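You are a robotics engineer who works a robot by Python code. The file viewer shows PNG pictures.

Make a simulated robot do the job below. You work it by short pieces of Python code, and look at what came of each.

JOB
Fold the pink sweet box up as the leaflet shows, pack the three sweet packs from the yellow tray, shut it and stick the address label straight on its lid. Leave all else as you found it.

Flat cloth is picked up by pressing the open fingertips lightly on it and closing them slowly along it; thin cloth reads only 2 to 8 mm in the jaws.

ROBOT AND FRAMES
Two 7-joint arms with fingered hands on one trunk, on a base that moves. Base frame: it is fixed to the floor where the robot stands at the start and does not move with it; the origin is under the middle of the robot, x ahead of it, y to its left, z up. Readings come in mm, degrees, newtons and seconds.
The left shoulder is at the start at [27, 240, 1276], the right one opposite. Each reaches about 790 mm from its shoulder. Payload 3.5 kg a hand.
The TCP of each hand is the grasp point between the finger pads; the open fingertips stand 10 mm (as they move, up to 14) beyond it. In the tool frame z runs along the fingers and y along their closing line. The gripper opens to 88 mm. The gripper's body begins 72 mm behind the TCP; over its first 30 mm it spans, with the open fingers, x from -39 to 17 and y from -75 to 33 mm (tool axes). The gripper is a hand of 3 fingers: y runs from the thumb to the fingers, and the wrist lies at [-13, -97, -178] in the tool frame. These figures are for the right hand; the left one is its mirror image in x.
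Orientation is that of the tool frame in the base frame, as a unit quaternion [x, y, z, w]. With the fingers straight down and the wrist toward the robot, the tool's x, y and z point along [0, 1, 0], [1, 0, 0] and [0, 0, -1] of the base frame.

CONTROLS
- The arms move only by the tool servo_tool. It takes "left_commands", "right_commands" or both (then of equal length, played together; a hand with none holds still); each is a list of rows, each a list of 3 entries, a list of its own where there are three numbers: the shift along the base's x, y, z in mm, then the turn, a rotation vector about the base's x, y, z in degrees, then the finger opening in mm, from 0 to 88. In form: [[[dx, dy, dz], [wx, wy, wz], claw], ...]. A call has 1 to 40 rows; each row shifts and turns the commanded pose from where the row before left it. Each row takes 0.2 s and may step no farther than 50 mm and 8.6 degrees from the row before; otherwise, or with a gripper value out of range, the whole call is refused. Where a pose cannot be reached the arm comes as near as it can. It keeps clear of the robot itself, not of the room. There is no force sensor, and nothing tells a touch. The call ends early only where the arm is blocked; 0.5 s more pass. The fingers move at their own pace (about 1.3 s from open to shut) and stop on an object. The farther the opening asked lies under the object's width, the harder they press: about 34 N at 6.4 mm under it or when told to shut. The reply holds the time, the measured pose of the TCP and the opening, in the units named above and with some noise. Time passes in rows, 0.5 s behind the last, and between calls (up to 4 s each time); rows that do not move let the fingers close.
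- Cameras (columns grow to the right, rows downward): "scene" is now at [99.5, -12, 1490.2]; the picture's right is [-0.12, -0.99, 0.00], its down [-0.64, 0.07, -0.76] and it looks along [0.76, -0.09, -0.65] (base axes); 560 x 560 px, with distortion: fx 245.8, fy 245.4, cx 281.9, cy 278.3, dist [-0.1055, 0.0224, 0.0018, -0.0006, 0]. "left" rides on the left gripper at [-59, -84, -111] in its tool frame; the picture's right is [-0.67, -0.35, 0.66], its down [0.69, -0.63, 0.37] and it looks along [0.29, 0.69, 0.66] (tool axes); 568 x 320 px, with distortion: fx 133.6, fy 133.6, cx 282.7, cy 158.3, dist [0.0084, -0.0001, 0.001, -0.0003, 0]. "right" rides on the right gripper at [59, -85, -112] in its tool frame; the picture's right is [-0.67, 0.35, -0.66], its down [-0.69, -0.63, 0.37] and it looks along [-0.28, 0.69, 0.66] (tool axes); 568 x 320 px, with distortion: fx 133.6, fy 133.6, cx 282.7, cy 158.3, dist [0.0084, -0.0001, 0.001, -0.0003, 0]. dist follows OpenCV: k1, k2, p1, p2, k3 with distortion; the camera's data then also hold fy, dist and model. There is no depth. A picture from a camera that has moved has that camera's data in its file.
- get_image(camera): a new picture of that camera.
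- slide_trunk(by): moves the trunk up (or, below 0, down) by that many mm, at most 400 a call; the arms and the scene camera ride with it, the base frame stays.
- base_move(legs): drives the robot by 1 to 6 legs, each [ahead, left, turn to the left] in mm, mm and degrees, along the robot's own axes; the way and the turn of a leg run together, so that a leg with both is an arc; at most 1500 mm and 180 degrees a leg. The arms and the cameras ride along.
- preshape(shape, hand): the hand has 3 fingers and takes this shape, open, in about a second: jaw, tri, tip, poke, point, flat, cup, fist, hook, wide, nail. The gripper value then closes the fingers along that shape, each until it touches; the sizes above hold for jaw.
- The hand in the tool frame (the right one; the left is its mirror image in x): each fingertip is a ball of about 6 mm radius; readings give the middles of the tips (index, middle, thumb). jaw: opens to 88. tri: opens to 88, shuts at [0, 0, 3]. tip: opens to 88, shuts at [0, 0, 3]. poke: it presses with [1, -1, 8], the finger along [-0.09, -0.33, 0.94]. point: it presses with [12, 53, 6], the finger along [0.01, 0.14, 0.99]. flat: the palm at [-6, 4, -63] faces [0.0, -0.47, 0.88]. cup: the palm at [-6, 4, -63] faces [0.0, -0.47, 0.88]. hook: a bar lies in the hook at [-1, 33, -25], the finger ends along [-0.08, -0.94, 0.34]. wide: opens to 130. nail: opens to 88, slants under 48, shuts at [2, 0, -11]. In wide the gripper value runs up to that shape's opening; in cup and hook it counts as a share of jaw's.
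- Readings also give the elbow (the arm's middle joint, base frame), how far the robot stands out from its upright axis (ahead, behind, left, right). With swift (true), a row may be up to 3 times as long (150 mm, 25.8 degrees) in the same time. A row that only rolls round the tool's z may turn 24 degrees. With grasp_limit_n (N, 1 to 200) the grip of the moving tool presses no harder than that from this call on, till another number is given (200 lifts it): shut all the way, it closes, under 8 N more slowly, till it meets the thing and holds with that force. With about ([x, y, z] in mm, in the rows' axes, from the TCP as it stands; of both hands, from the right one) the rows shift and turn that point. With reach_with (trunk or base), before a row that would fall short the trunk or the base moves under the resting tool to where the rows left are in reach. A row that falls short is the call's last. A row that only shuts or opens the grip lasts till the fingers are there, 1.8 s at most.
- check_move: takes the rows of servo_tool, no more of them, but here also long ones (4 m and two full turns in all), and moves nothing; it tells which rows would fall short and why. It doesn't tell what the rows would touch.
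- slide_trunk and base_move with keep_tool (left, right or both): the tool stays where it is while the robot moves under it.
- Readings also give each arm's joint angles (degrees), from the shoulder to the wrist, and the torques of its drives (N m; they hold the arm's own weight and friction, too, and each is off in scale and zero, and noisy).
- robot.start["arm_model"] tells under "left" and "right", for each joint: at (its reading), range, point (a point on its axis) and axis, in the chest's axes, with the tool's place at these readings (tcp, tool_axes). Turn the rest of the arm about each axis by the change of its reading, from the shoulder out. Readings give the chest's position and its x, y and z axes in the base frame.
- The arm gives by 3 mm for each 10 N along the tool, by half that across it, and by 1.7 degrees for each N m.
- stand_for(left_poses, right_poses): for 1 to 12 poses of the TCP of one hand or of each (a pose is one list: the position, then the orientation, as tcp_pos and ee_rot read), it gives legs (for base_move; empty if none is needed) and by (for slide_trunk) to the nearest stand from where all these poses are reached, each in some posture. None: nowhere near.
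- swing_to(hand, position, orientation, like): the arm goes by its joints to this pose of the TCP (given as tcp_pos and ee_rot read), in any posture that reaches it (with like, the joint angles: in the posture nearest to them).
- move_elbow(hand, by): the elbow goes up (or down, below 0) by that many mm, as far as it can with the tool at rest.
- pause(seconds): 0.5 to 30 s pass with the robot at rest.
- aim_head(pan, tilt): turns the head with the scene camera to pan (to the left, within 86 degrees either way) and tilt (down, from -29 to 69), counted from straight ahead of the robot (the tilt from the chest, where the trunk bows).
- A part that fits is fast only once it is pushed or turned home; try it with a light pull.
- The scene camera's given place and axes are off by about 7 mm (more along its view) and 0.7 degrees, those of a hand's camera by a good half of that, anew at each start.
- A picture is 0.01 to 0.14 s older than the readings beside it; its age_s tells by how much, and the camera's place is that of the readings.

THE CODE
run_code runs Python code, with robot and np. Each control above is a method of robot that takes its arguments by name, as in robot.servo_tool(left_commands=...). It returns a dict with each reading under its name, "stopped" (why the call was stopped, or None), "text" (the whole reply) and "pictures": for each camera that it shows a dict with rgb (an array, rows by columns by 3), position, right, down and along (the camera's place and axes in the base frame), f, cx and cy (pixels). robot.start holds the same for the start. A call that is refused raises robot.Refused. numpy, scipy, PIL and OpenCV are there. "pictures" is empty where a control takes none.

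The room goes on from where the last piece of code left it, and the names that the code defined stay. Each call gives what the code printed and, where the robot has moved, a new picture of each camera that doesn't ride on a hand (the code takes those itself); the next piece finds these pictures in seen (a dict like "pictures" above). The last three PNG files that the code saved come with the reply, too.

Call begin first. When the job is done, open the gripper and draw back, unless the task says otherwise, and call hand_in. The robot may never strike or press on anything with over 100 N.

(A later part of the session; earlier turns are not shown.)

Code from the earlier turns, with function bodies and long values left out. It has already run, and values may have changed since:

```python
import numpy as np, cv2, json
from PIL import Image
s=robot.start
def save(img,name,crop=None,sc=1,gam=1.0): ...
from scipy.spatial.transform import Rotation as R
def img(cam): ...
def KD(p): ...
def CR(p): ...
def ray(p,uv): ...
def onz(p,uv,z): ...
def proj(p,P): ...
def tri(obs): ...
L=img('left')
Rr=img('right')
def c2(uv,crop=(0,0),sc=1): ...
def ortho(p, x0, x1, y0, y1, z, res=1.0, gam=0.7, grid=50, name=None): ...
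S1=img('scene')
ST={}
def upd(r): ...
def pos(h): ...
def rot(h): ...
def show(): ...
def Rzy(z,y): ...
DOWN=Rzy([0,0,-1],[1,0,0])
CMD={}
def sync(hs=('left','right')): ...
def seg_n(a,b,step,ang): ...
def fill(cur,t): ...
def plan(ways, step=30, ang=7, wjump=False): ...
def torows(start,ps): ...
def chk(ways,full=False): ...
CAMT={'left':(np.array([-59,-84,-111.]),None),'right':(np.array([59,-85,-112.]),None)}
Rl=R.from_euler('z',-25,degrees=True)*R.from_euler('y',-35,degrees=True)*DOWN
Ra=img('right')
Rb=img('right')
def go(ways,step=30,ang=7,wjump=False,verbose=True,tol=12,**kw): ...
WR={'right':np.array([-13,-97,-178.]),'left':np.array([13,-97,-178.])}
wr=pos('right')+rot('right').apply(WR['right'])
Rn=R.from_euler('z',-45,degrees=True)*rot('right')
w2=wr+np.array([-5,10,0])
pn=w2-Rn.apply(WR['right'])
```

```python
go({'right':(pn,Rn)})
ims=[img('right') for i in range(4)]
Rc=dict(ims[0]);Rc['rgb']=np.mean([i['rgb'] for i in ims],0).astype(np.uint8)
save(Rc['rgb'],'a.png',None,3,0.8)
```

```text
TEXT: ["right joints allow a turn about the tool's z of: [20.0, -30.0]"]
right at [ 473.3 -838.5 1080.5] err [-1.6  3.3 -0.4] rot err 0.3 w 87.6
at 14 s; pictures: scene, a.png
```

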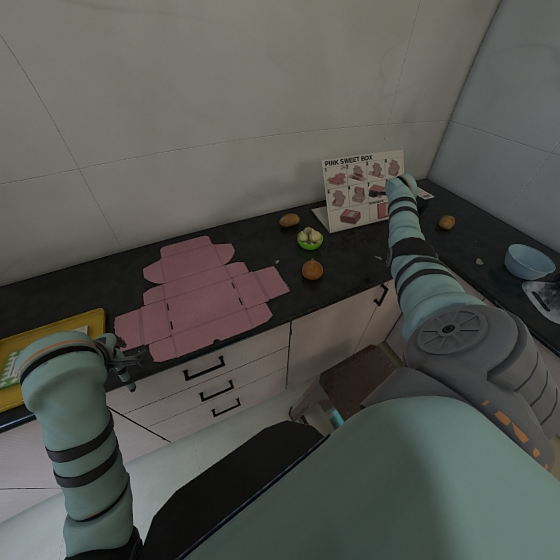

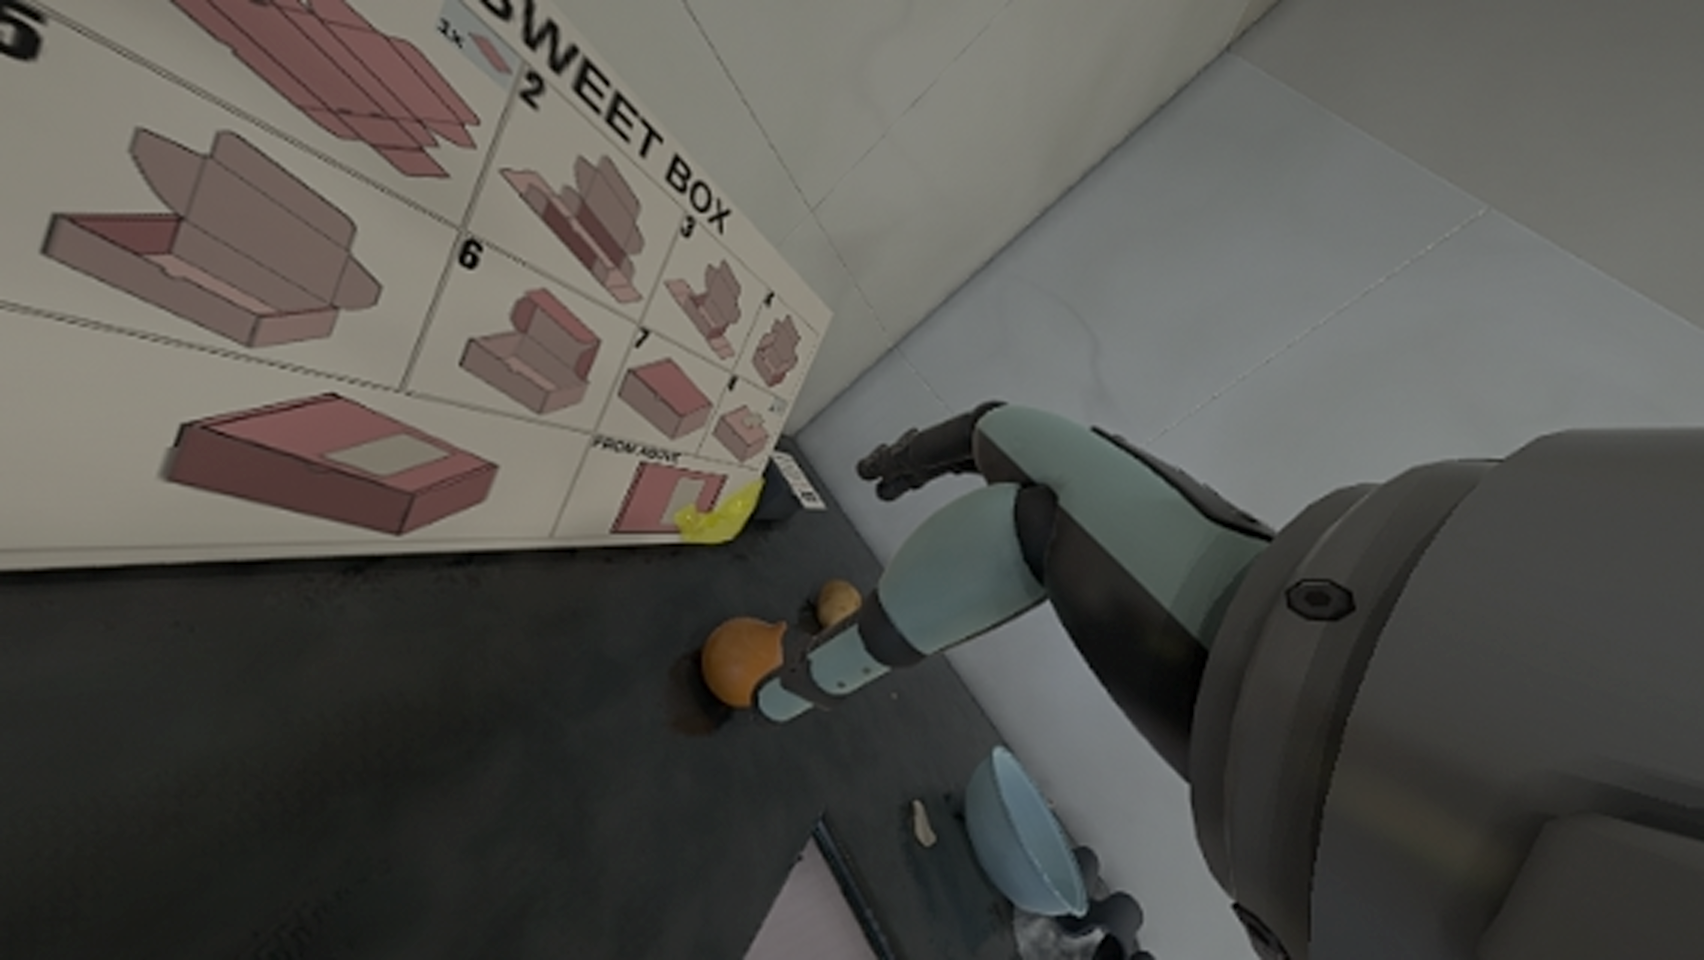

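```python
def img4(cam,n=3):
    ims=[img(cam) for i in range(n)]
    p=dict(ims[-1]);p['rgb']=np.mean([i['rgb'] for i in ims],0).astype(np.uint8);return p
def view(p,target,fov=60,size=(1200,900),up=(0,0,1),gam=0.75,name=None):
    o=np.array(p['position'],float);a=np.array(target,float)-o;a/=np.linalg.norm(a)
    rr=np.cross(a,up);rr/=np.linalg.norm(rr);dd=np.cross(a,rr)
    W,H=size;f=W/2/np.tan(np.radians(fov/2))
    U,V=np.meshgrid((np.arange(W)-W/2+.5)/f,(np.arange(H)-H/2+.5)/f)
    Pc=(a+U[...,None]*rr+V[...,None]*dd).reshape(-1,3)@CR(p).T
    K,D=KD(p)
    zz=np.maximum(Pc[:,2],1e-3);x=Pc[:,0]/zz;y=Pc[:,1]/zz;r2=x*x+y*y
    k=1+D[0]*r2+D[1]*r2**2+D[4]*r2**3
    u=K[0,0]*(x*k+2*D[2]*x*y+D[3]*(r2+2*x*x))+K[0,2];v=K[1,1]*(y*k+D[2]*(r2+2*y*y)+2*D[3]*x*y)+K[1,2]
    bad=(Pc[:,2]<1e-3)|(r2>9);u[bad]=-10;v[bad]=-10
    im=cv2.remap(p['rgb'],u.reshape(H,W).astype(np.float32),v.reshape(H,W).astype(np.float32),cv2.INTER_CUBIC)
    im=(255*(im/255.)**gam).astype(np.uint8)
    if name: Image.fromarray(im).save(name)
    return dict(rgb=im,position=o,right=rr,down=dd,along=a,f=f,fy=f,cx=W/2-.5,cy=H/2-.5,dist=np.zeros(5))
Rn2=R.from_euler('z',-25,degrees=True)*Rn
pn2=w2+np.array([-10,15,0])-Rn2.apply(WR['right'])
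go({'right':(pn2,Rn2)})
Rd=img4('right')
view(Rc,[730,-930,980],60,name='a.png');view(Rd,[700,-1050,980],45,name='b.png');save(Rd['rgb'],'c.png',None,2,0.7)
```

```text
TEXT: ["right joints allow a turn about the tool's z of: [20.0, -90.0]"]
right at [ 390.7 -843.4 1081.2] err [-1.6  2.8  0.3] rot err 0.3 w 87.6
at 15 s; pictures: scene, a.png, b.png, c.png
```

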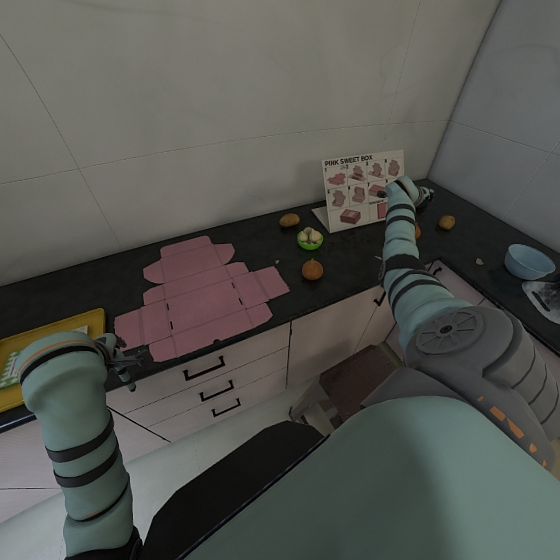

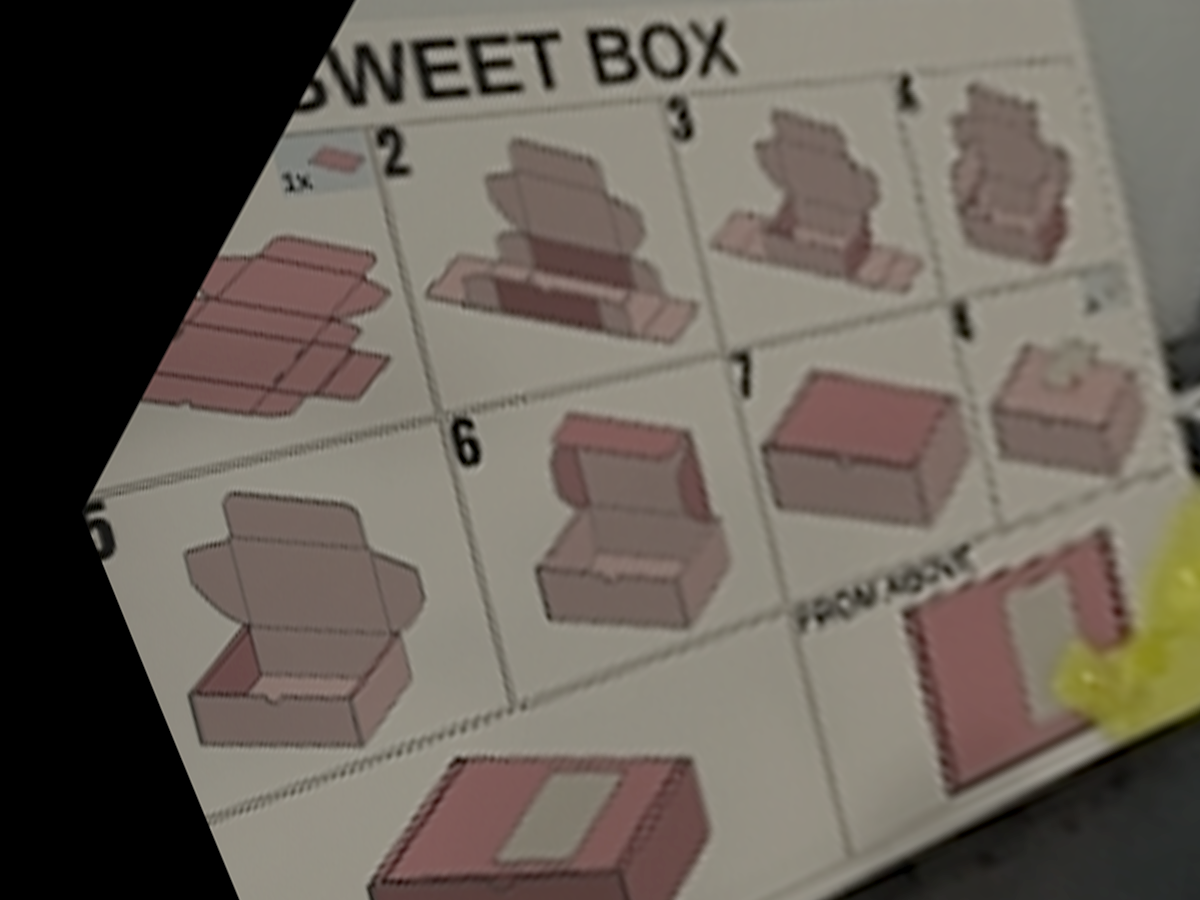

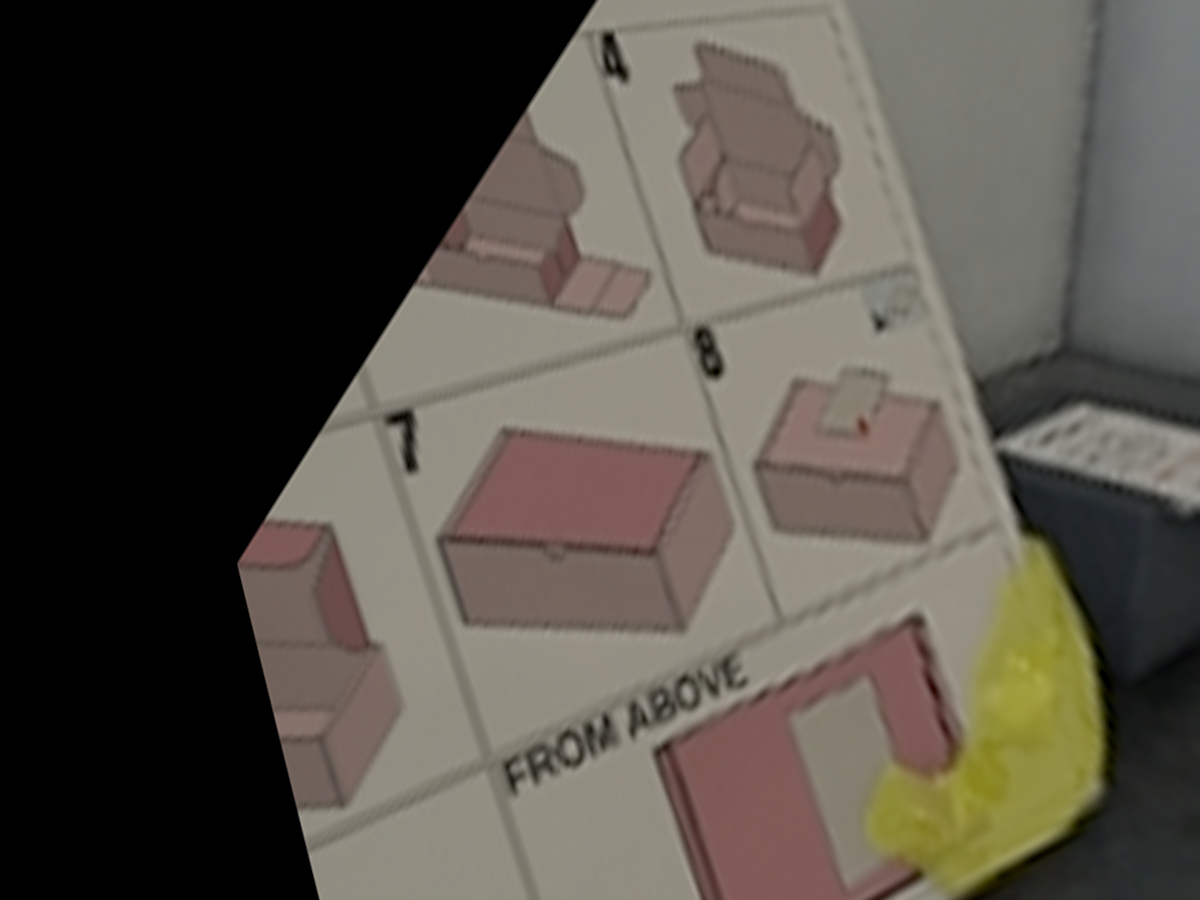

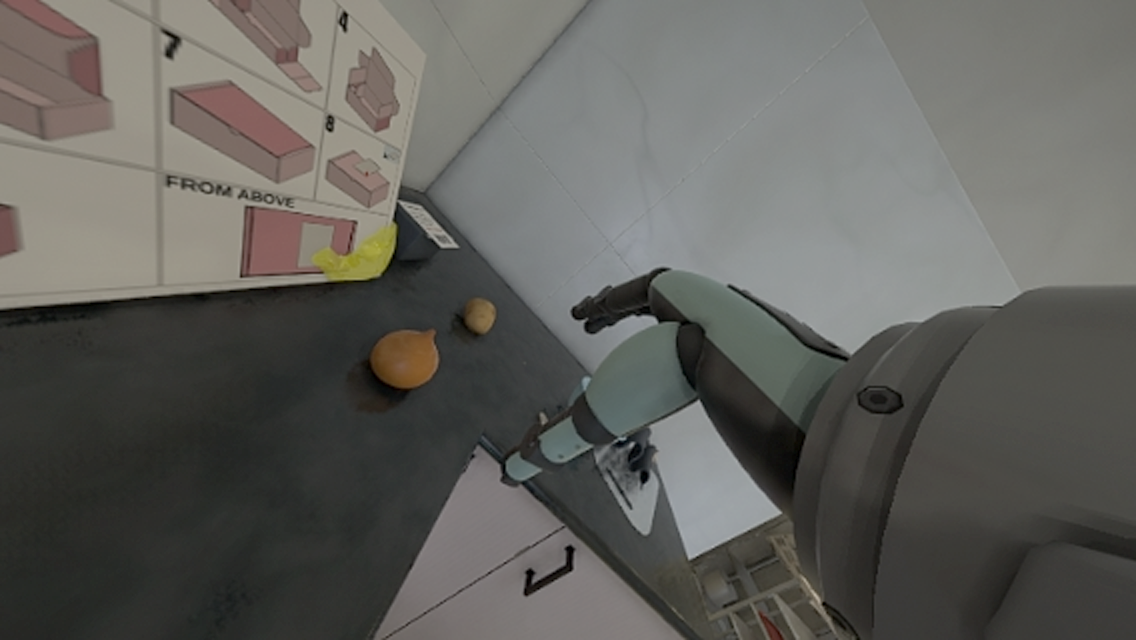

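```python
lab_s=[(779,382),(842,354),(972,412),(897,442)]
lab_r=[(774,455),(793,456),(825,506),(804,508)]
for a,b in zip(lab_s,lab_r):
    print(tri([(S1,c2(a,(240,130),8)),(Rc,c2(b,(0,0),3))]))
Pl=np.array([590,-1290,930.])
for yaw in(-30,-60,-90):
    q=(R.from_euler('z',yaw,degrees=True)*R.from_euler('y',-60,degrees=True)*DOWN).as_quat()
    try:
        r=robot.stand_for(right_poses=[[530,-1290,930]+q.tolist()]);print(yaw,r['text'])
    except Exception as e: print(e)
# rectify FROM ABOVE
src=np.array([c2(u,(0,0),2) for u in[(246,206),(357,221),(350,272),(241,277)]],np.float32)
H=cv2.getPerspectiveTransform(src,np.array([[100,100],[100+236*3,100],[100+236*3,100+150*3],[100,100+150*3]],np.float32))
save(cv2.warpPerspective(Rd['rgb'],H,(900,650),flags=cv2.INTER_CUBIC),'a.png',gam=0.7)
ortho(Ra,-300,600,-1000,100,310,1.0,name='b.png',grid=100)
```

```text
[  616.6 -1182.2   964. ]
[  622.9 -1280.    952.6]
[  532.  -1299.    937.2]
[  539.6 -1204.6   943.4]
-30 legs: None
by: None
-60 legs: None
by: None
-90 legs: None
by: None
at 15 s; pictures: scene, a.png, b.png
```

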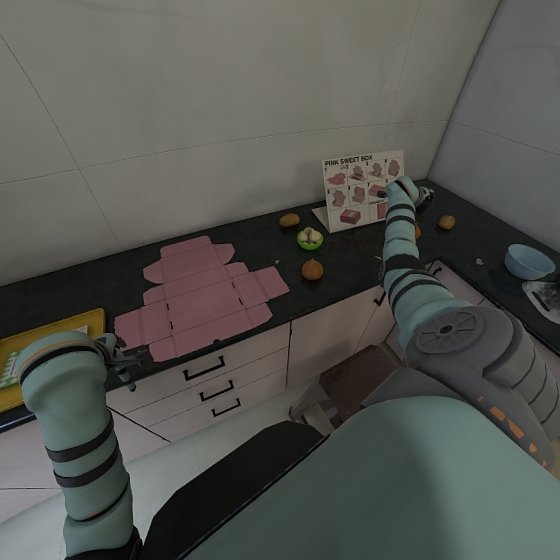

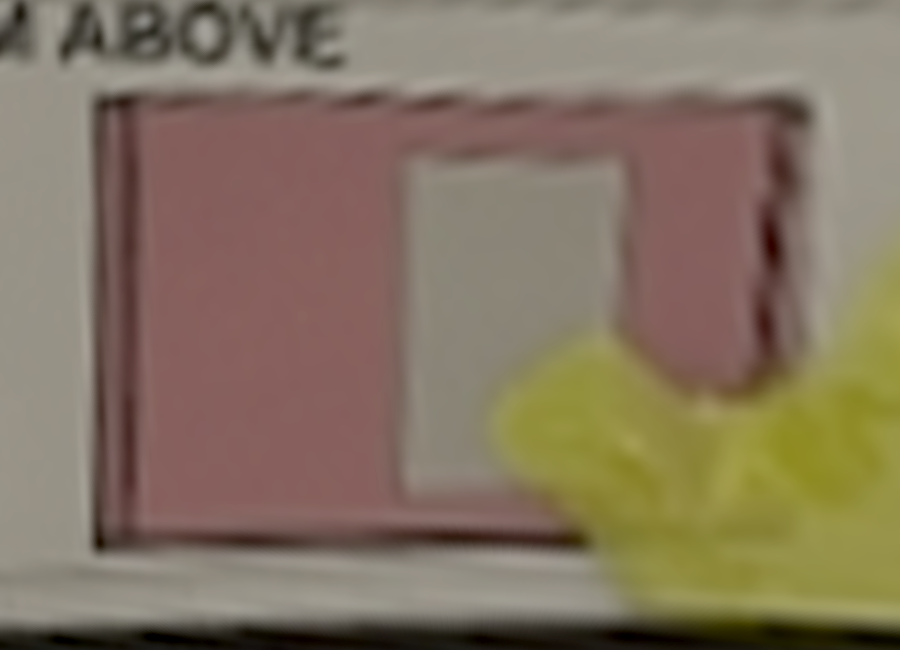

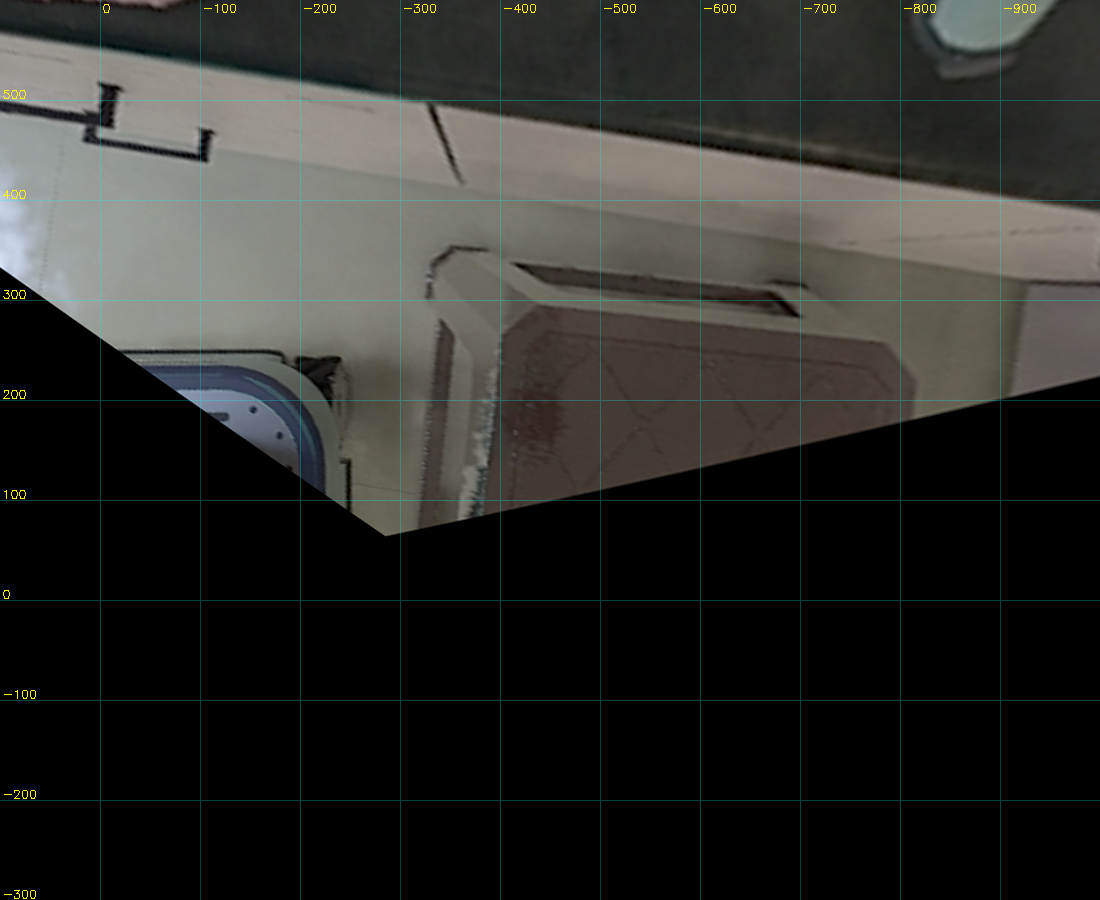

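```python
Rf=R.from_euler('z',-100,degrees=True)*R.from_euler('y',10,degrees=True)*DOWN
ways=[{'right':([200,-720,1000],Rf)}]
chk(ways)
go(ways)
Re=img4('right');save(Re['rgb'],'a.png',None,2,0.7)
Rf2=R.from_euler('z',-150,degrees=True)*R.from_euler('y',10,degrees=True)*DOWN
chk({'right':([-100,-700,1000],Rf2)})
show()
```

```text
every row is in reach
right fingertips at the last pose, as now bent (base frame): [[195.0, -765.0, 990.0], [182.0, -764.0, 989.0], [208.0, -669.0, 1008.0]]
TEXT: ["right joints allow a turn about the tool's z of: [90.0, -130.0]"]
right at [ 197.5 -716.8 1001.6] err [-2.5  3.2  1.6] rot err 0.3 w 87.6
every row is in reach
right fingertips at the last pose, as now bent (base frame): [[-140.0, -726.0, 990.0], [-148.0, -714.0, 989.0], [-58.0, -673.0, 1008.0]]
left [ 395.8   85.3 1043.8] y [1.0, 0.0, -0.0] z [-0.0, 0.0, -1.0] w 87.5 jaw q [21.4, -4.7, -21.5, 128.0, 45.9, -148.6, 79.8] elb [145.6, 195.1, 1001.5]
right [ 197.5 -716.8 1001.6] y [-0.17, -0.97, -0.18] z [0.03, 0.18, -0.98] w 87.6 jaw q [38.1, 27.9, 88.2, 91.8, -4.2, -111.5, 39.6] elb [204.9, -385.4, 1082.2]
t 18.0 base [-3.3, -0.1, 0.0] chest [-18.9, -2.7, 1275.3]
at 18 s; pictures: scene, a.png
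```

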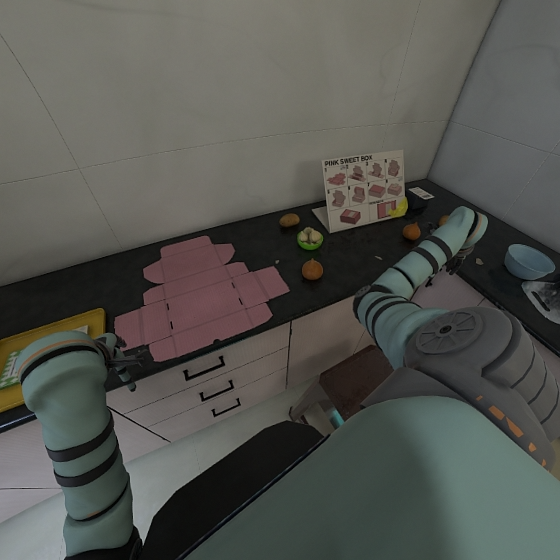

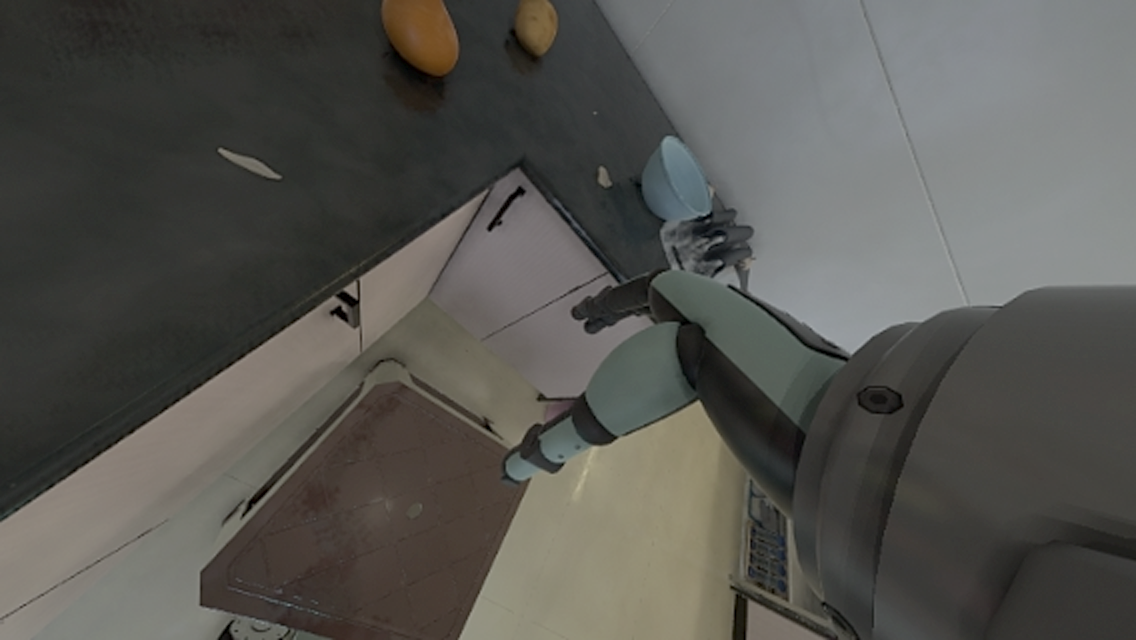

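```python
go({'right':([-100,-700,1000],Rf2)})
Rg=img4('right');save(Rg['rgb'],'a.png',None,2,0.7)
ortho(Rg,-1000,500,-1400,100,0,1.5,name='b.png',grid=100)
ortho(Re,-1000,500,-1400,100,0,1.5,name='c.png',grid=100)
```

```text
TEXT: ["right joints allow a turn about the tool's z of: [80.0, -100.0]"]
right at [-102.6 -697.9 1001. ] err [-2.6  2.1  1. ] rot err 0.5 w 87.6
at 21 s; pictures: scene, a.png, b.png, c.png
```

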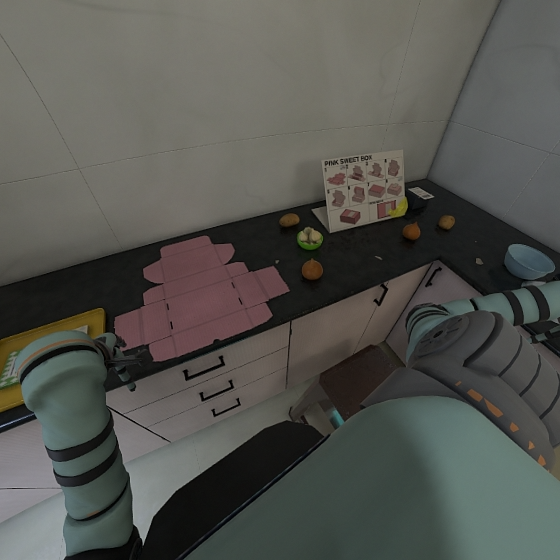

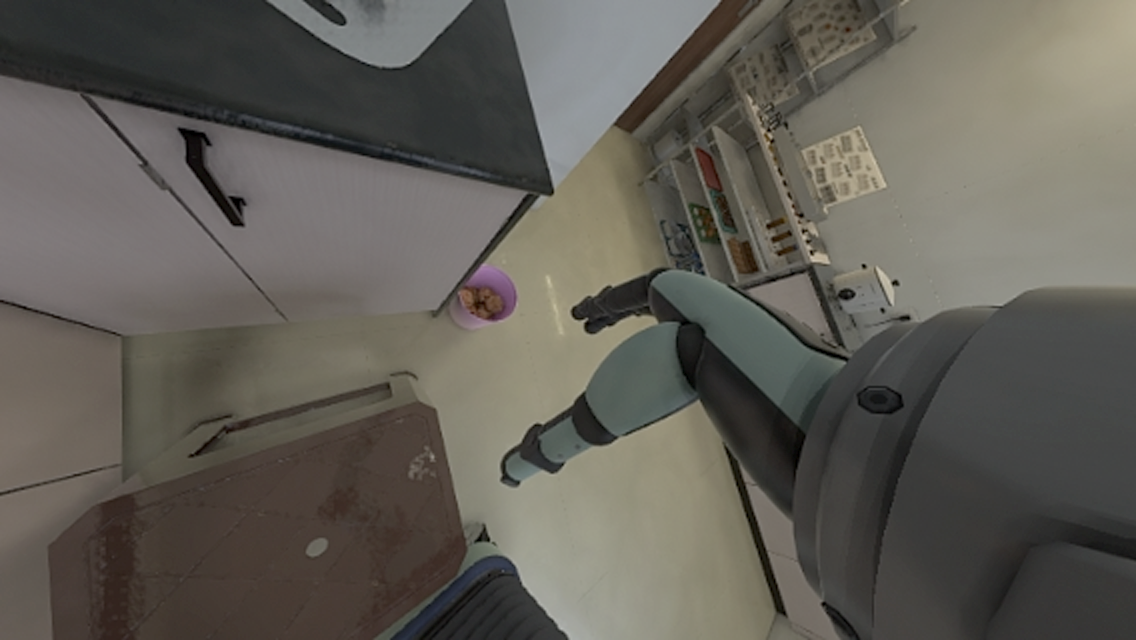

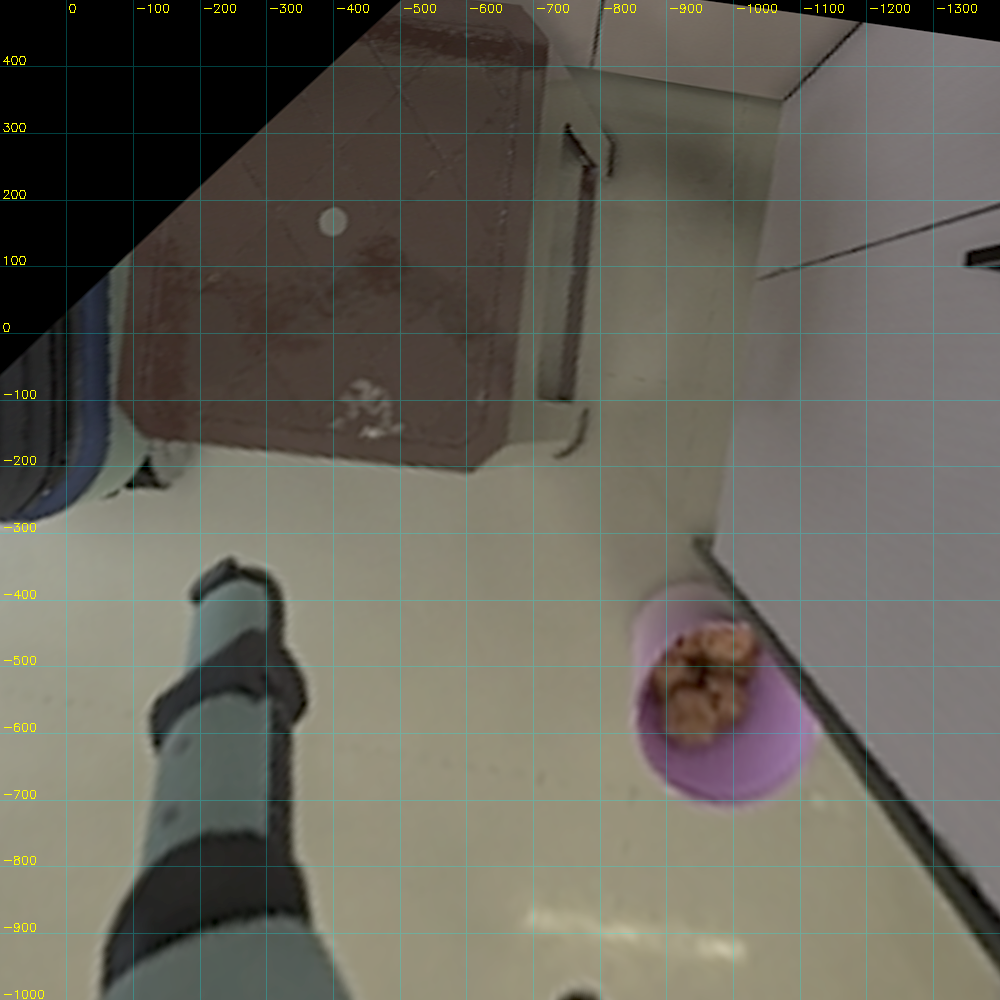

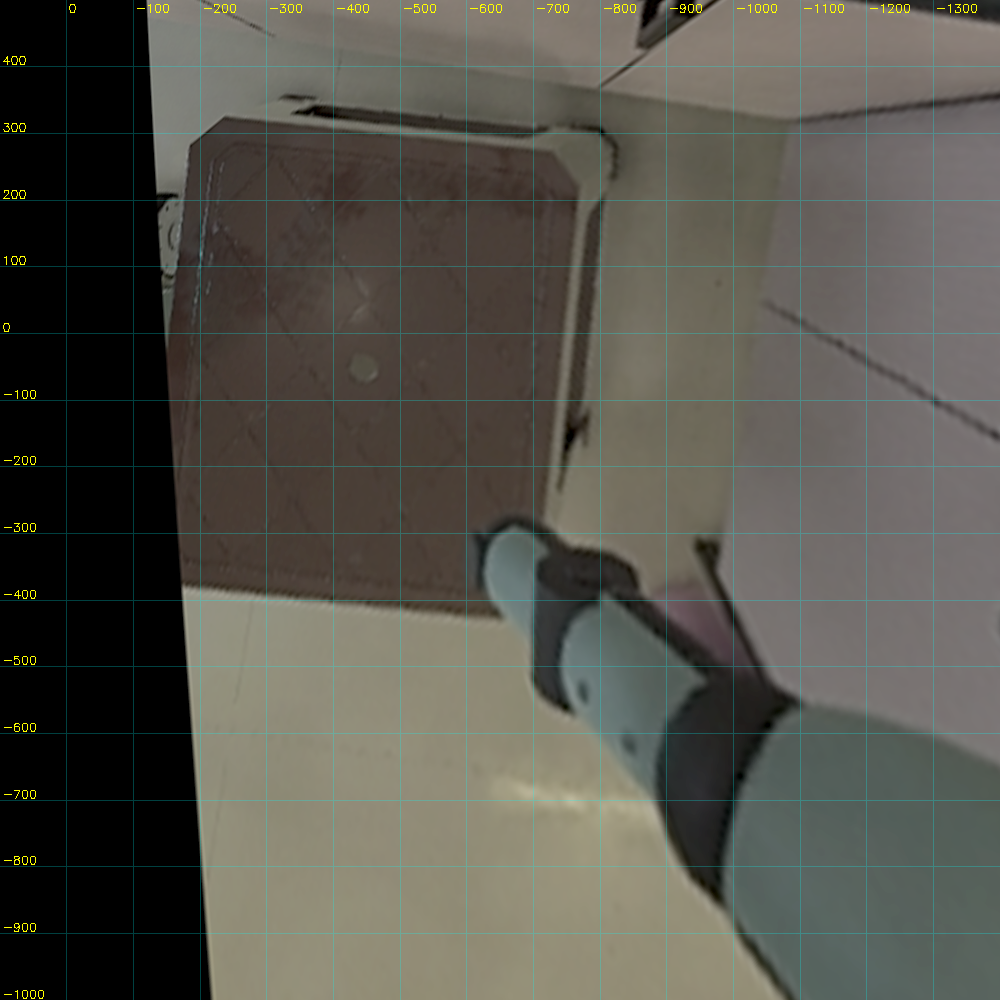

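```python
go([{'right':([200,-650,1020],Rf)},{'right':([380,-400,1050],DOWN)}])
for P in([530,-1240,940],[540,-1200,940],[500,-1100,940],[450,-1000,940],[850,-100,900],[950,-100,900]):
  for h in('right','left'):
    for yaw,pit in((-70,-60),(-30,-60),(-70,-30)):
        q=(R.from_euler('z',yaw,degrees=True)*R.from_euler('y',pit,degrees=True)*DOWN).as_quat()
        r=robot.stand_for(**{h+'_poses':[list(P)+q.tolist()]});print(P,h,yaw,pit,r['text'].replace('\n',' '))
```

```text
TEXT: ["right joints allow a turn about the tool's z of: [70.0, 0.0]"]
right at [ 379.3 -397.5 1050.5] err [-0.7  2.5  0.5] rot err 0.6 w 87.6
[530, -1240, 940] right -70 -60 legs: None by: None
[530, -1240, 940] right -30 -60 legs: None by: None
[530, -1240, 940] right -70 -30 legs: None by: None
[530, -1240, 940] left -70 -60 legs: None by: None
[530, -1240, 940] left -30 -60 legs: None by: None
[530, -1240, 940] left -70 -30 legs: None by: None
[540, -1200, 940] right -70 -60 legs: None by: None
[540, -1200, 940] right -30 -60 legs: None by: None
[540, -1200, 940] right -70 -30 legs: None by: None
[540, -1200, 940] left -70 -60 legs: None by: None
[540, -1200, 940] left -30 -60 legs: None by: None
[540, -1200, 940] left -70 -30 legs: None by: None
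[500, -1100, 940] right -70 -60 legs: None by: None
[500, -1100, 940] right -30 -60 legs: None by: None
[500, -1100, 940] right -70 -30 legs: None by: None
[500, -1100, 940] left -70 -60 legs: None by: None
[500, -1100, 940] left -30 -60 legs: None by: None
[500, -1100, 940] left -70 -30 legs: None by: None
[450, -1000, 940] right -70 -60 legs: None by: None
[450, -1000, 940] right -30 -60 legs: None by: None
[450, -1000, 940] right -70 -30 legs: None by: None
[450, -1000, 940] left -70 -60 legs: None by: None
[450, -1000, 940] left -30 -60 legs: [[-450.0, -525.0, 0.0], [0.0, 0.0, -90.0]] by: -300.0
[450, -1000, 940] left -70 -30 legs: None by: None
[850, -100, 900] right -70 -60 legs: [[225.0, 150.0, 0.0]] by: -300.0
[850, -100, 900] right -30 -60 legs: [[75.0, 75.0, 0.0]] by: -300.0
[850, -100, 900] right -70 -30 legs: [[225.0, 225.0, 0.0]] by: -200.0
[850, -100, 900] left -70 -60 legs: [[150.0, 0.0, 0.0], [0.0, 0.0, -15.0]] by: -300.0
[850, -100, 900] left -30 -60 legs: [[150.0, 0.0, 0.0]] by: -300.0
[850, -100, 900] left -70 -30 legs: [[150.0, 0.0, 0.0], [0.0, 0.0, -30.0]] by: -200.0
[950, -100, 900] right -70 -60 legs: [[150.0, 150.0, 0.0], [0.0, 0.0, 30.0]] by: -300.0
[950, -100, 900] right -30 -60 legs: [[150.0, 0.0, 0.0], [0.0, 0.0, 15.0]] by: -300.0
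[950, -100, 900] right -70 -30 legs: [[225.0, 375.0, 0.0], [0.0, 0.0, 15.0]] by: -300.0
[950, -100, 900] left -70 -60 legs: [[150.0, 75.0, 0.0], [0.0, 0.0, -60.0]] by: -300.0
[950, -100, 900] left -30 -60 legs: [[150.0, 0.0, 0.0], [0.0, 0.0, -15.0]] by: -300.0
[950, -100, 900] left -70 -30 legs: [[150.0, 75.0, 0.0], [0.0, 0.0, -60.0]] by: -300.0
at 27 s; pictures: scene
```

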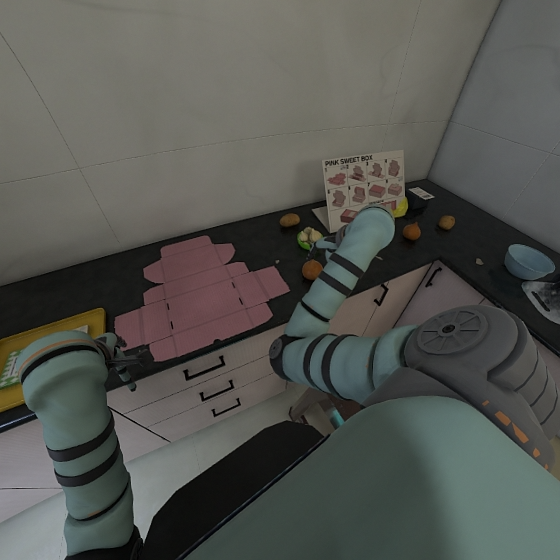

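```python
go([{'right':([380,-280,1100],DOWN),'left':([380,260,1100],DOWN)}])
robot.aim_head(pan=-5,tilt=45)
S3=img4('scene');save(S3['rgb'],'a.png',None,2,0.7)
r=upd(robot.base_move(legs=[[-350,30,0]]));show()
for by in(-100,-100,-100,-50):
    r=upd(robot.slide_trunk(by=by));print(ST['chest position'],ST['chest axes'],ST['trunk travel left (down, up)'],ST['stands out'],pos('left'),ST['left_elbow'])
```

```text
TEXT: ["right hand out of reach, approached as far as the arm can: row 2 (row 2: the arm would meet the robot's body; short by 10.0 mm and 0.0 degrees)", "left joints allow a turn about the tool's z of: [170.0, -20.0]", "right joints allow a turn about the tool's z of: [30.0, 0.0]"]
FAIL left at [ 388.5  136.5 1061.8] err [   8.5 -123.5  -38.2] rot err 0.1
FAIL right at [ 379.2 -371.5 1061.1] err [ -0.8 -91.5 -38.9] rot err 0.6
left [  39.2  166.8 1060.6] y [1.0, 0.0, -0.0] z [-0.0, 0.0, -1.0] w 87.7 jaw q [43.0, 43.6, -41.1, 135.6, 82.9, -135.2, 119.7] elb [-119.9, 437.6, 1126.6]
right [  26.8 -341.3 1062.1] y [1.0, -0.01, -0.01] z [-0.01, -0.0, -1.0] w 87.6 jaw q [46.5, -14.2, 62.8, 132.6, 59.4, -165.2, 17.0] elb [-116.5, -130.8, 1065.0]
t 33.1 base [-353.3, 30.5, -0.1] chest [-370.9, 30.7, 1273.1]
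[-343.1, 29.9, 1173.1] [[0.9934, -0.0001, -0.1147], [0.0001, 1.0, -0.0004], [0.1147, 0.0004, 0.9934]] [-249.0, 205.0] [453.0, 251.0, 500.0, 433.0] [ 38.8 167.5 962.5] [-65.9, 464.2, 1124.9]
[-333.9, 30.9, 1141.0] [[0.9887, -0.0001, -0.1499], [0.0001, 1.0, -0.0003], [0.1499, 0.0003, 0.9887]] [-218.0, 236.0] [453.0, 251.0, 499.0, 431.0] [ 38.7 167.1 931. ] [-55.1, 466.7, 1088.9]
[-290.0, 30.7, 1031.4] [[0.9556, -0.0002, -0.2946], [0.0001, 1.0, -0.0003], [0.2946, 0.0002, 0.9556]] [-118.0, 336.0] [465.0, 250.0, 461.0, 430.0] [ 46.6 165.8 776.7] [-78.1, 417.5, 814.1]
[-262.0, 30.2, 970.4] [[0.9237, -0.0002, -0.3832], [0.0001, 1.0, -0.0002], [0.3832, 0.0002, 0.9237]] [-68.0, 386.0] [469.0, 250.0, 460.0, 436.0] [ 48.4 167.  687.6] [-71.1, 415.4, 737.4]
at 39 s; pictures: scene, a.png
```

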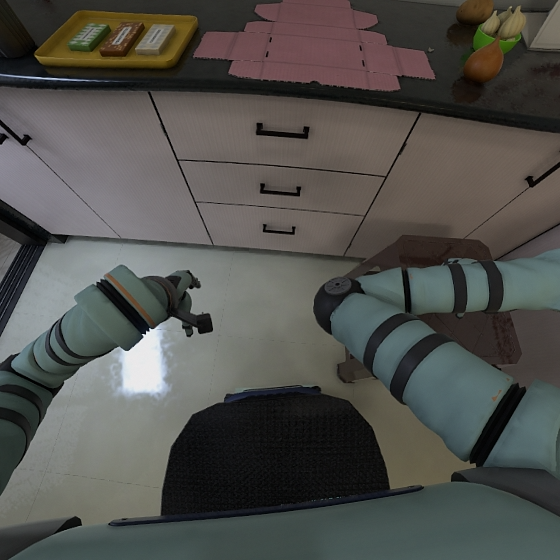

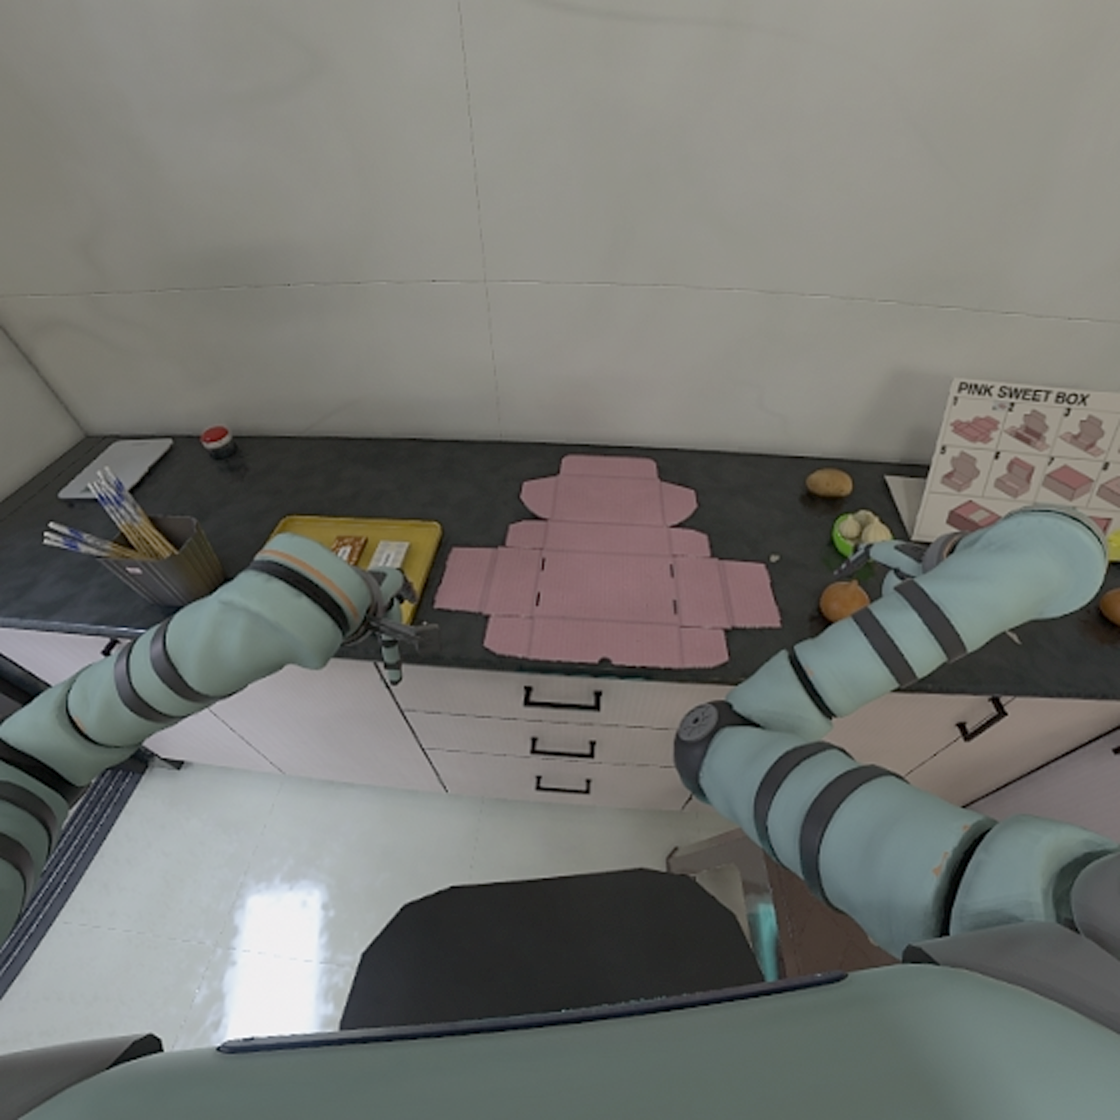

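```python
r=upd(robot.slide_trunk(by=285));show();print(ST['trunk travel left (down, up)'])
from scipy.optimize import least_squares
AM=s['arm_model']
def fk_chest(h,q):
    m=AM[h];Rm=np.eye(3);t=np.zeros(3);pts=[];axs=[]
    for i in range(7):
        a=np.array(m['axis'][i]);a=a/np.linalg.norm(a);p=np.array(m['point'][i])
        pts.append(Rm@p+t);axs.append(Rm@a)
        Ri=R.from_rotvec(a*np.radians(q[i]-m['at'][i])).as_matrix()
        t=t+Rm@(p-Ri@p);Rm=Rm@Ri
    return Rm@np.array(m['tcp'])+t,Rm@np.array(m['tool_axes']).T,np.array(pts),np.array(axs)
def chest(): 
    return np.array(ST['chest position']),np.array(ST['chest axes']).T
def fk(h,q,ch=None):
    c,A=ch or chest();p,M,pts,axs=fk_chest(h,q)
    return c+A@p,A@M,c+pts@A.T,axs@A.T
for h in('left','right'):
    p,M,pts,axs=fk(h,ST[h+'_joint angles']);print(p,pos(h),pts[3],ST[h+'_elbow'])
    p,M,pts,axs=fk_chest(h,[0]*7);print(p,np.round(M,2).T.tolist());print(pts);print(np.round(axs,2).tolist())
    p,M,pts,axs=fk_chest(h,AM[h]['at']);print('in tool',(pts[4:]-p)@M,np.round(axs[4:]@M,2).tolist())
```

```text
left [ 49.1 167.  969. ] y [0.98, -0.0, -0.22] z [-0.22, 0.0, -0.98] w 87.7 jaw q [45.7, 46.9, -55.4, 120.6, 75.1, -109.8, 107.3] elb [-114.2, 445.9, 1145.7]
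right [  18.1 -342.  1108.5] y [0.99, -0.01, 0.1] z [0.1, -0.0, -0.99] w 87.6 jaw q [76.2, -16.7, 89.6, 139.6, 32.3, -154.3, -20.2] elb [-58.2, -89.1, 1179.7]
t 43.2 base [-353.2, 30.5, -0.1] chest [-368.4, 30.8, 1276.6]
[-353.0, 101.0]
[ 48.5 167.4 971.4] [ 49.1 167.  969. ] [-112.7  446.1 1141.7] [-114.2, 445.9, 1145.7]
[   9.6  228.2 -786.3] [[0.0, 1.0, -0.0], [0.8, -0.0, -0.6], [-0.6, -0.0, -0.8]]
[[  38.5  174.     1. ]
 [  38.5  241.4    1. ]
 [  38.6  241.3  -89.3]
 [  67.7  241.2 -300.1]
 [  38.9  241.1 -391.7]
 [  39.1  241.  -586. ]
 [  39.2  241.  -641. ]]
[[0.0, -0.96, -0.29], [1.0, 0.0, 0.0], [-0.0, 0.0, 1.0], [-0.0, -1.0, 0.0], [-0.0, 0.0, 1.0], [-0.0, -0.87, 0.5], [-0.0, 0.0, 1.0]]
in tool [[  71.2 -186.7  -15.7]
 [  12.8  -96.9 -177.8]
 [  12.7  -63.7 -134. ]] [[0.3, -0.46, 0.83], [-0.16, -0.98, 0.11], [0.0, -0.6, -0.8]]
[  15.2 -340.7 1110.6] [  18.1 -342.  1108.5] [ -55.   -85.4 1179.4] [-58.2, -89.1, 1179.7]
[   9.8 -227.3 -786. ] [[0.0, 1.0, -0.0], [0.8, -0.0, -0.6], [-0.6, -0.0, -0.8]]
[[  38.5 -172.     1.3]
 [  38.5 -239.4    1.3]
 [  38.6 -239.5  -89. ]
 [  67.7 -239.6 -299.7]
 [  38.9 -239.7 -391.2]
 [  39.2 -239.9 -585.6]
 [  39.2 -239.9 -640.7]]
[[-0.0, -0.96, 0.3], [-1.0, 0.0, -0.0], [0.0, -0.0, -1.0], [-0.0, -1.0, 0.0], [0.0, -0.0, -1.0], [0.0, -0.87, -0.5], [0.0, -0.0, -1.0]]
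in tool [[ -59.  -230.9  -44.8]
 [ -12.7  -96.9 -177.8]
 [ -12.7  -63.8 -133.9]] [[0.24, 0.69, -0.68], [-0.49, 0.87, -0.03], [0.0, 0.6, 0.8]]
at 43 s; pictures: scene
```

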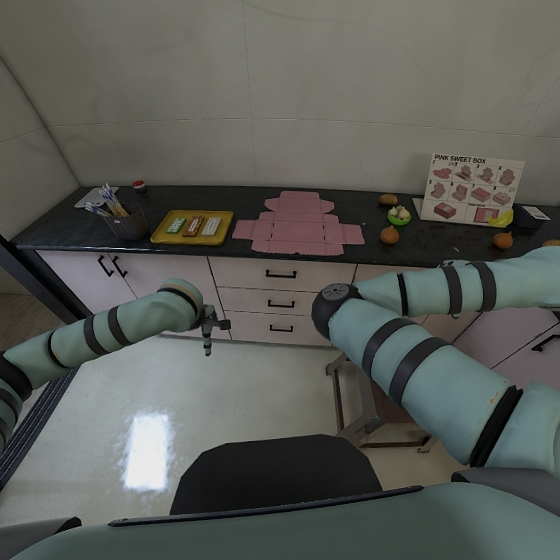

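```python
LIM=np.array(AM['left']['range'])
def rodr(a,t):
    K=np.array([[0,-a[2],a[1]],[a[2],0,-a[0]],[-a[1],a[0],0]]);return np.eye(3)+np.sin(t)*K+(1-np.cos(t))*K@K
_AX={h:[np.array(a)/np.linalg.norm(a) for a in AM[h]['axis']] for h in AM};_PT={h:np.array(AM[h]['point']) for h in AM}
def fk_chest(h,q):
    m=AM[h];Rm=np.eye(3);t=np.zeros(3);pts=[];axs=[]
    for i in range(7):
        a=_AX[h][i];p=_PT[h][i]
        pts.append(Rm@p+t);axs.append(Rm@a)
        Ri=rodr(a,np.radians(q[i]-m['at'][i]))
        t=t+Rm@(p-Ri@p);Rm=Rm@Ri
    return Rm@np.array(m['tcp'])+t,Rm@np.array(m['tool_axes']).T,np.array(pts),np.array(axs)
def swivel(h,pts):
    sh=pts[1];el=pts[3];w=pts[5];a=(w-sh)/np.linalg.norm(w-sh)
    d=np.array([0,0,-1.]);d=d-a*(d@a);d/=np.linalg.norm(d);o=np.cross(a,d)*(1 if h=='left' else -1)
    e=el-sh;return np.degrees(np.arctan2(e@o,e@d))
def ik(h,P,Rt,sw=45,q0=None,ch=None,wsw=0.05):
    ch=ch or chest();Mt=Rt.as_matrix()
    def f(q):
        p,M,pts,_=fk(h,q,ch)
        return np.r_[p-P,200*R.from_matrix(M@Mt.T).as_rotvec(),wsw*(swivel(h,pts)-sw)]
    best=None
    starts=[q0] if q0 is not None else [[30,40,-30,100,a,b,c] for a,b,c in((70,-100,90),(0,-80,0),(-90,80,-90),(120,-60,0),(-60,60,60))]
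    out=[]
    for st in starts:
        r_=least_squares(f,np.clip(st,LIM[:,0]+4,LIM[:,1]-4),bounds=(LIM[:,0]+3,LIM[:,1]-3),max_nfev=60)
        out.append((np.linalg.norm(r_.fun[:6]),r_.fun[6]/wsw+sw,r_.x))
    return out if q0 is None else out[0]
for h in('left','right'): print(h,swivel(h,fk(h,ST[h+'_joint angles'])[2]))
bx=ST['robot x, y, heading'][0]
for h,y in(('left',230),('right',-170)):
    for o in ik(h,np.array([bx+420,y,1000]),DOWN,50): print(h,round(o[0],1),round(o[1]),o[2])
```

```text
left 69.9073087081155
right -66.91722002734731
left 0.0 50 [  23.2   41.7  -27.9  127.9   60.4 -113.2   86.3]
left 0.0 50 [  23.2   41.7  -27.9  127.9   60.4 -113.2   86.3]
left 7.4 125 [  98.2   64.1 -119.5  127.8 -161.    63.7  -88.2]
left 0.0 50 [  23.2   41.7  -27.9  127.9   60.4 -113.2   86.3]
left 0.0 50 [  23.2   41.8  -28.   127.9   60.4 -113.1   86.4]
right 0.0 50 [  22.6   41.8  -27.2  127.9   60.3 -112.7   85.5]
right 0.0 50 [  22.6   41.8  -27.2  127.9   60.3 -112.7   85.5]
right 7.6 123 [  96.7   65.3 -118.   127.9 -161.    63.8  -89.8]
right 0.0 50 [  22.6   41.8  -27.2  127.9   60.3 -112.7   85.5]
right 0.0 52 [  23.3   43.2  -28.4  128.    60.6 -111.7   86.5]
at 43 s; pictures: none, as the robot has not moved
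```

```python
def swing(h,P,Rt,sw=50,q0=None):
    o=ik(h,np.array(P,float),Rt,sw,q0=q0)
    if q0 is None: o=min(o,key=lambda o:o[0]+0.05*abs(o[1]-sw)+0.002*np.abs(o[2]-ST[h+'_joint angles']).sum())
    r=upd(robot.swing_to(hand=h,position=list(map(float,P)),orientation=Rt.as_quat().tolist(),like=o[2].tolist()))
    sync([h]);print(h,'swung',pos(h),ST[h+'_joint angles'],'sw %.0f'%swivel(h,fk(h,ST[h+'_joint angles'])[2]))
swing('right',[bx+420,-170,1000],DOWN);swing('left',[bx+420,230,1000],DOWN)
# both hands with fingers pointing to each other, pinch plane facing the head camera
RR=Rzy([0,1,0],[1,0,0]);RL=Rzy([0,-1,0],[1,0,0])
for h,y,Rt in(('left',100,RL),('right',-40,RR)):
    print(min(ik(h,np.array([bx+420,y,1200]),Rt,50),key=lambda o:o[0]))
```

```text
right swung [  66.2 -169.6 1000.3] [22.4, 41.4, -27.4, 128.2, 59.8, -113.2, 85.9] sw 50
left swung [ 67.3 230.7 999.5] [22.9, 42.0, -27.6, 127.8, 60.8, -112.8, 85.9] sw 50
(np.float64(1.2076017646098648e-13), np.float64(50.000000000000036), array([ 19.2,  44. , -20.5, 128.3,  67.8, -30.8,  93.3]))
(np.float64(8.982010268619945e-14), np.float64(50.00000000000003), array([ 18.6,  44.1, -19.8, 128.2,  69.5, -30.9,  91.7]))
at 47 s; pictures: scene
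```

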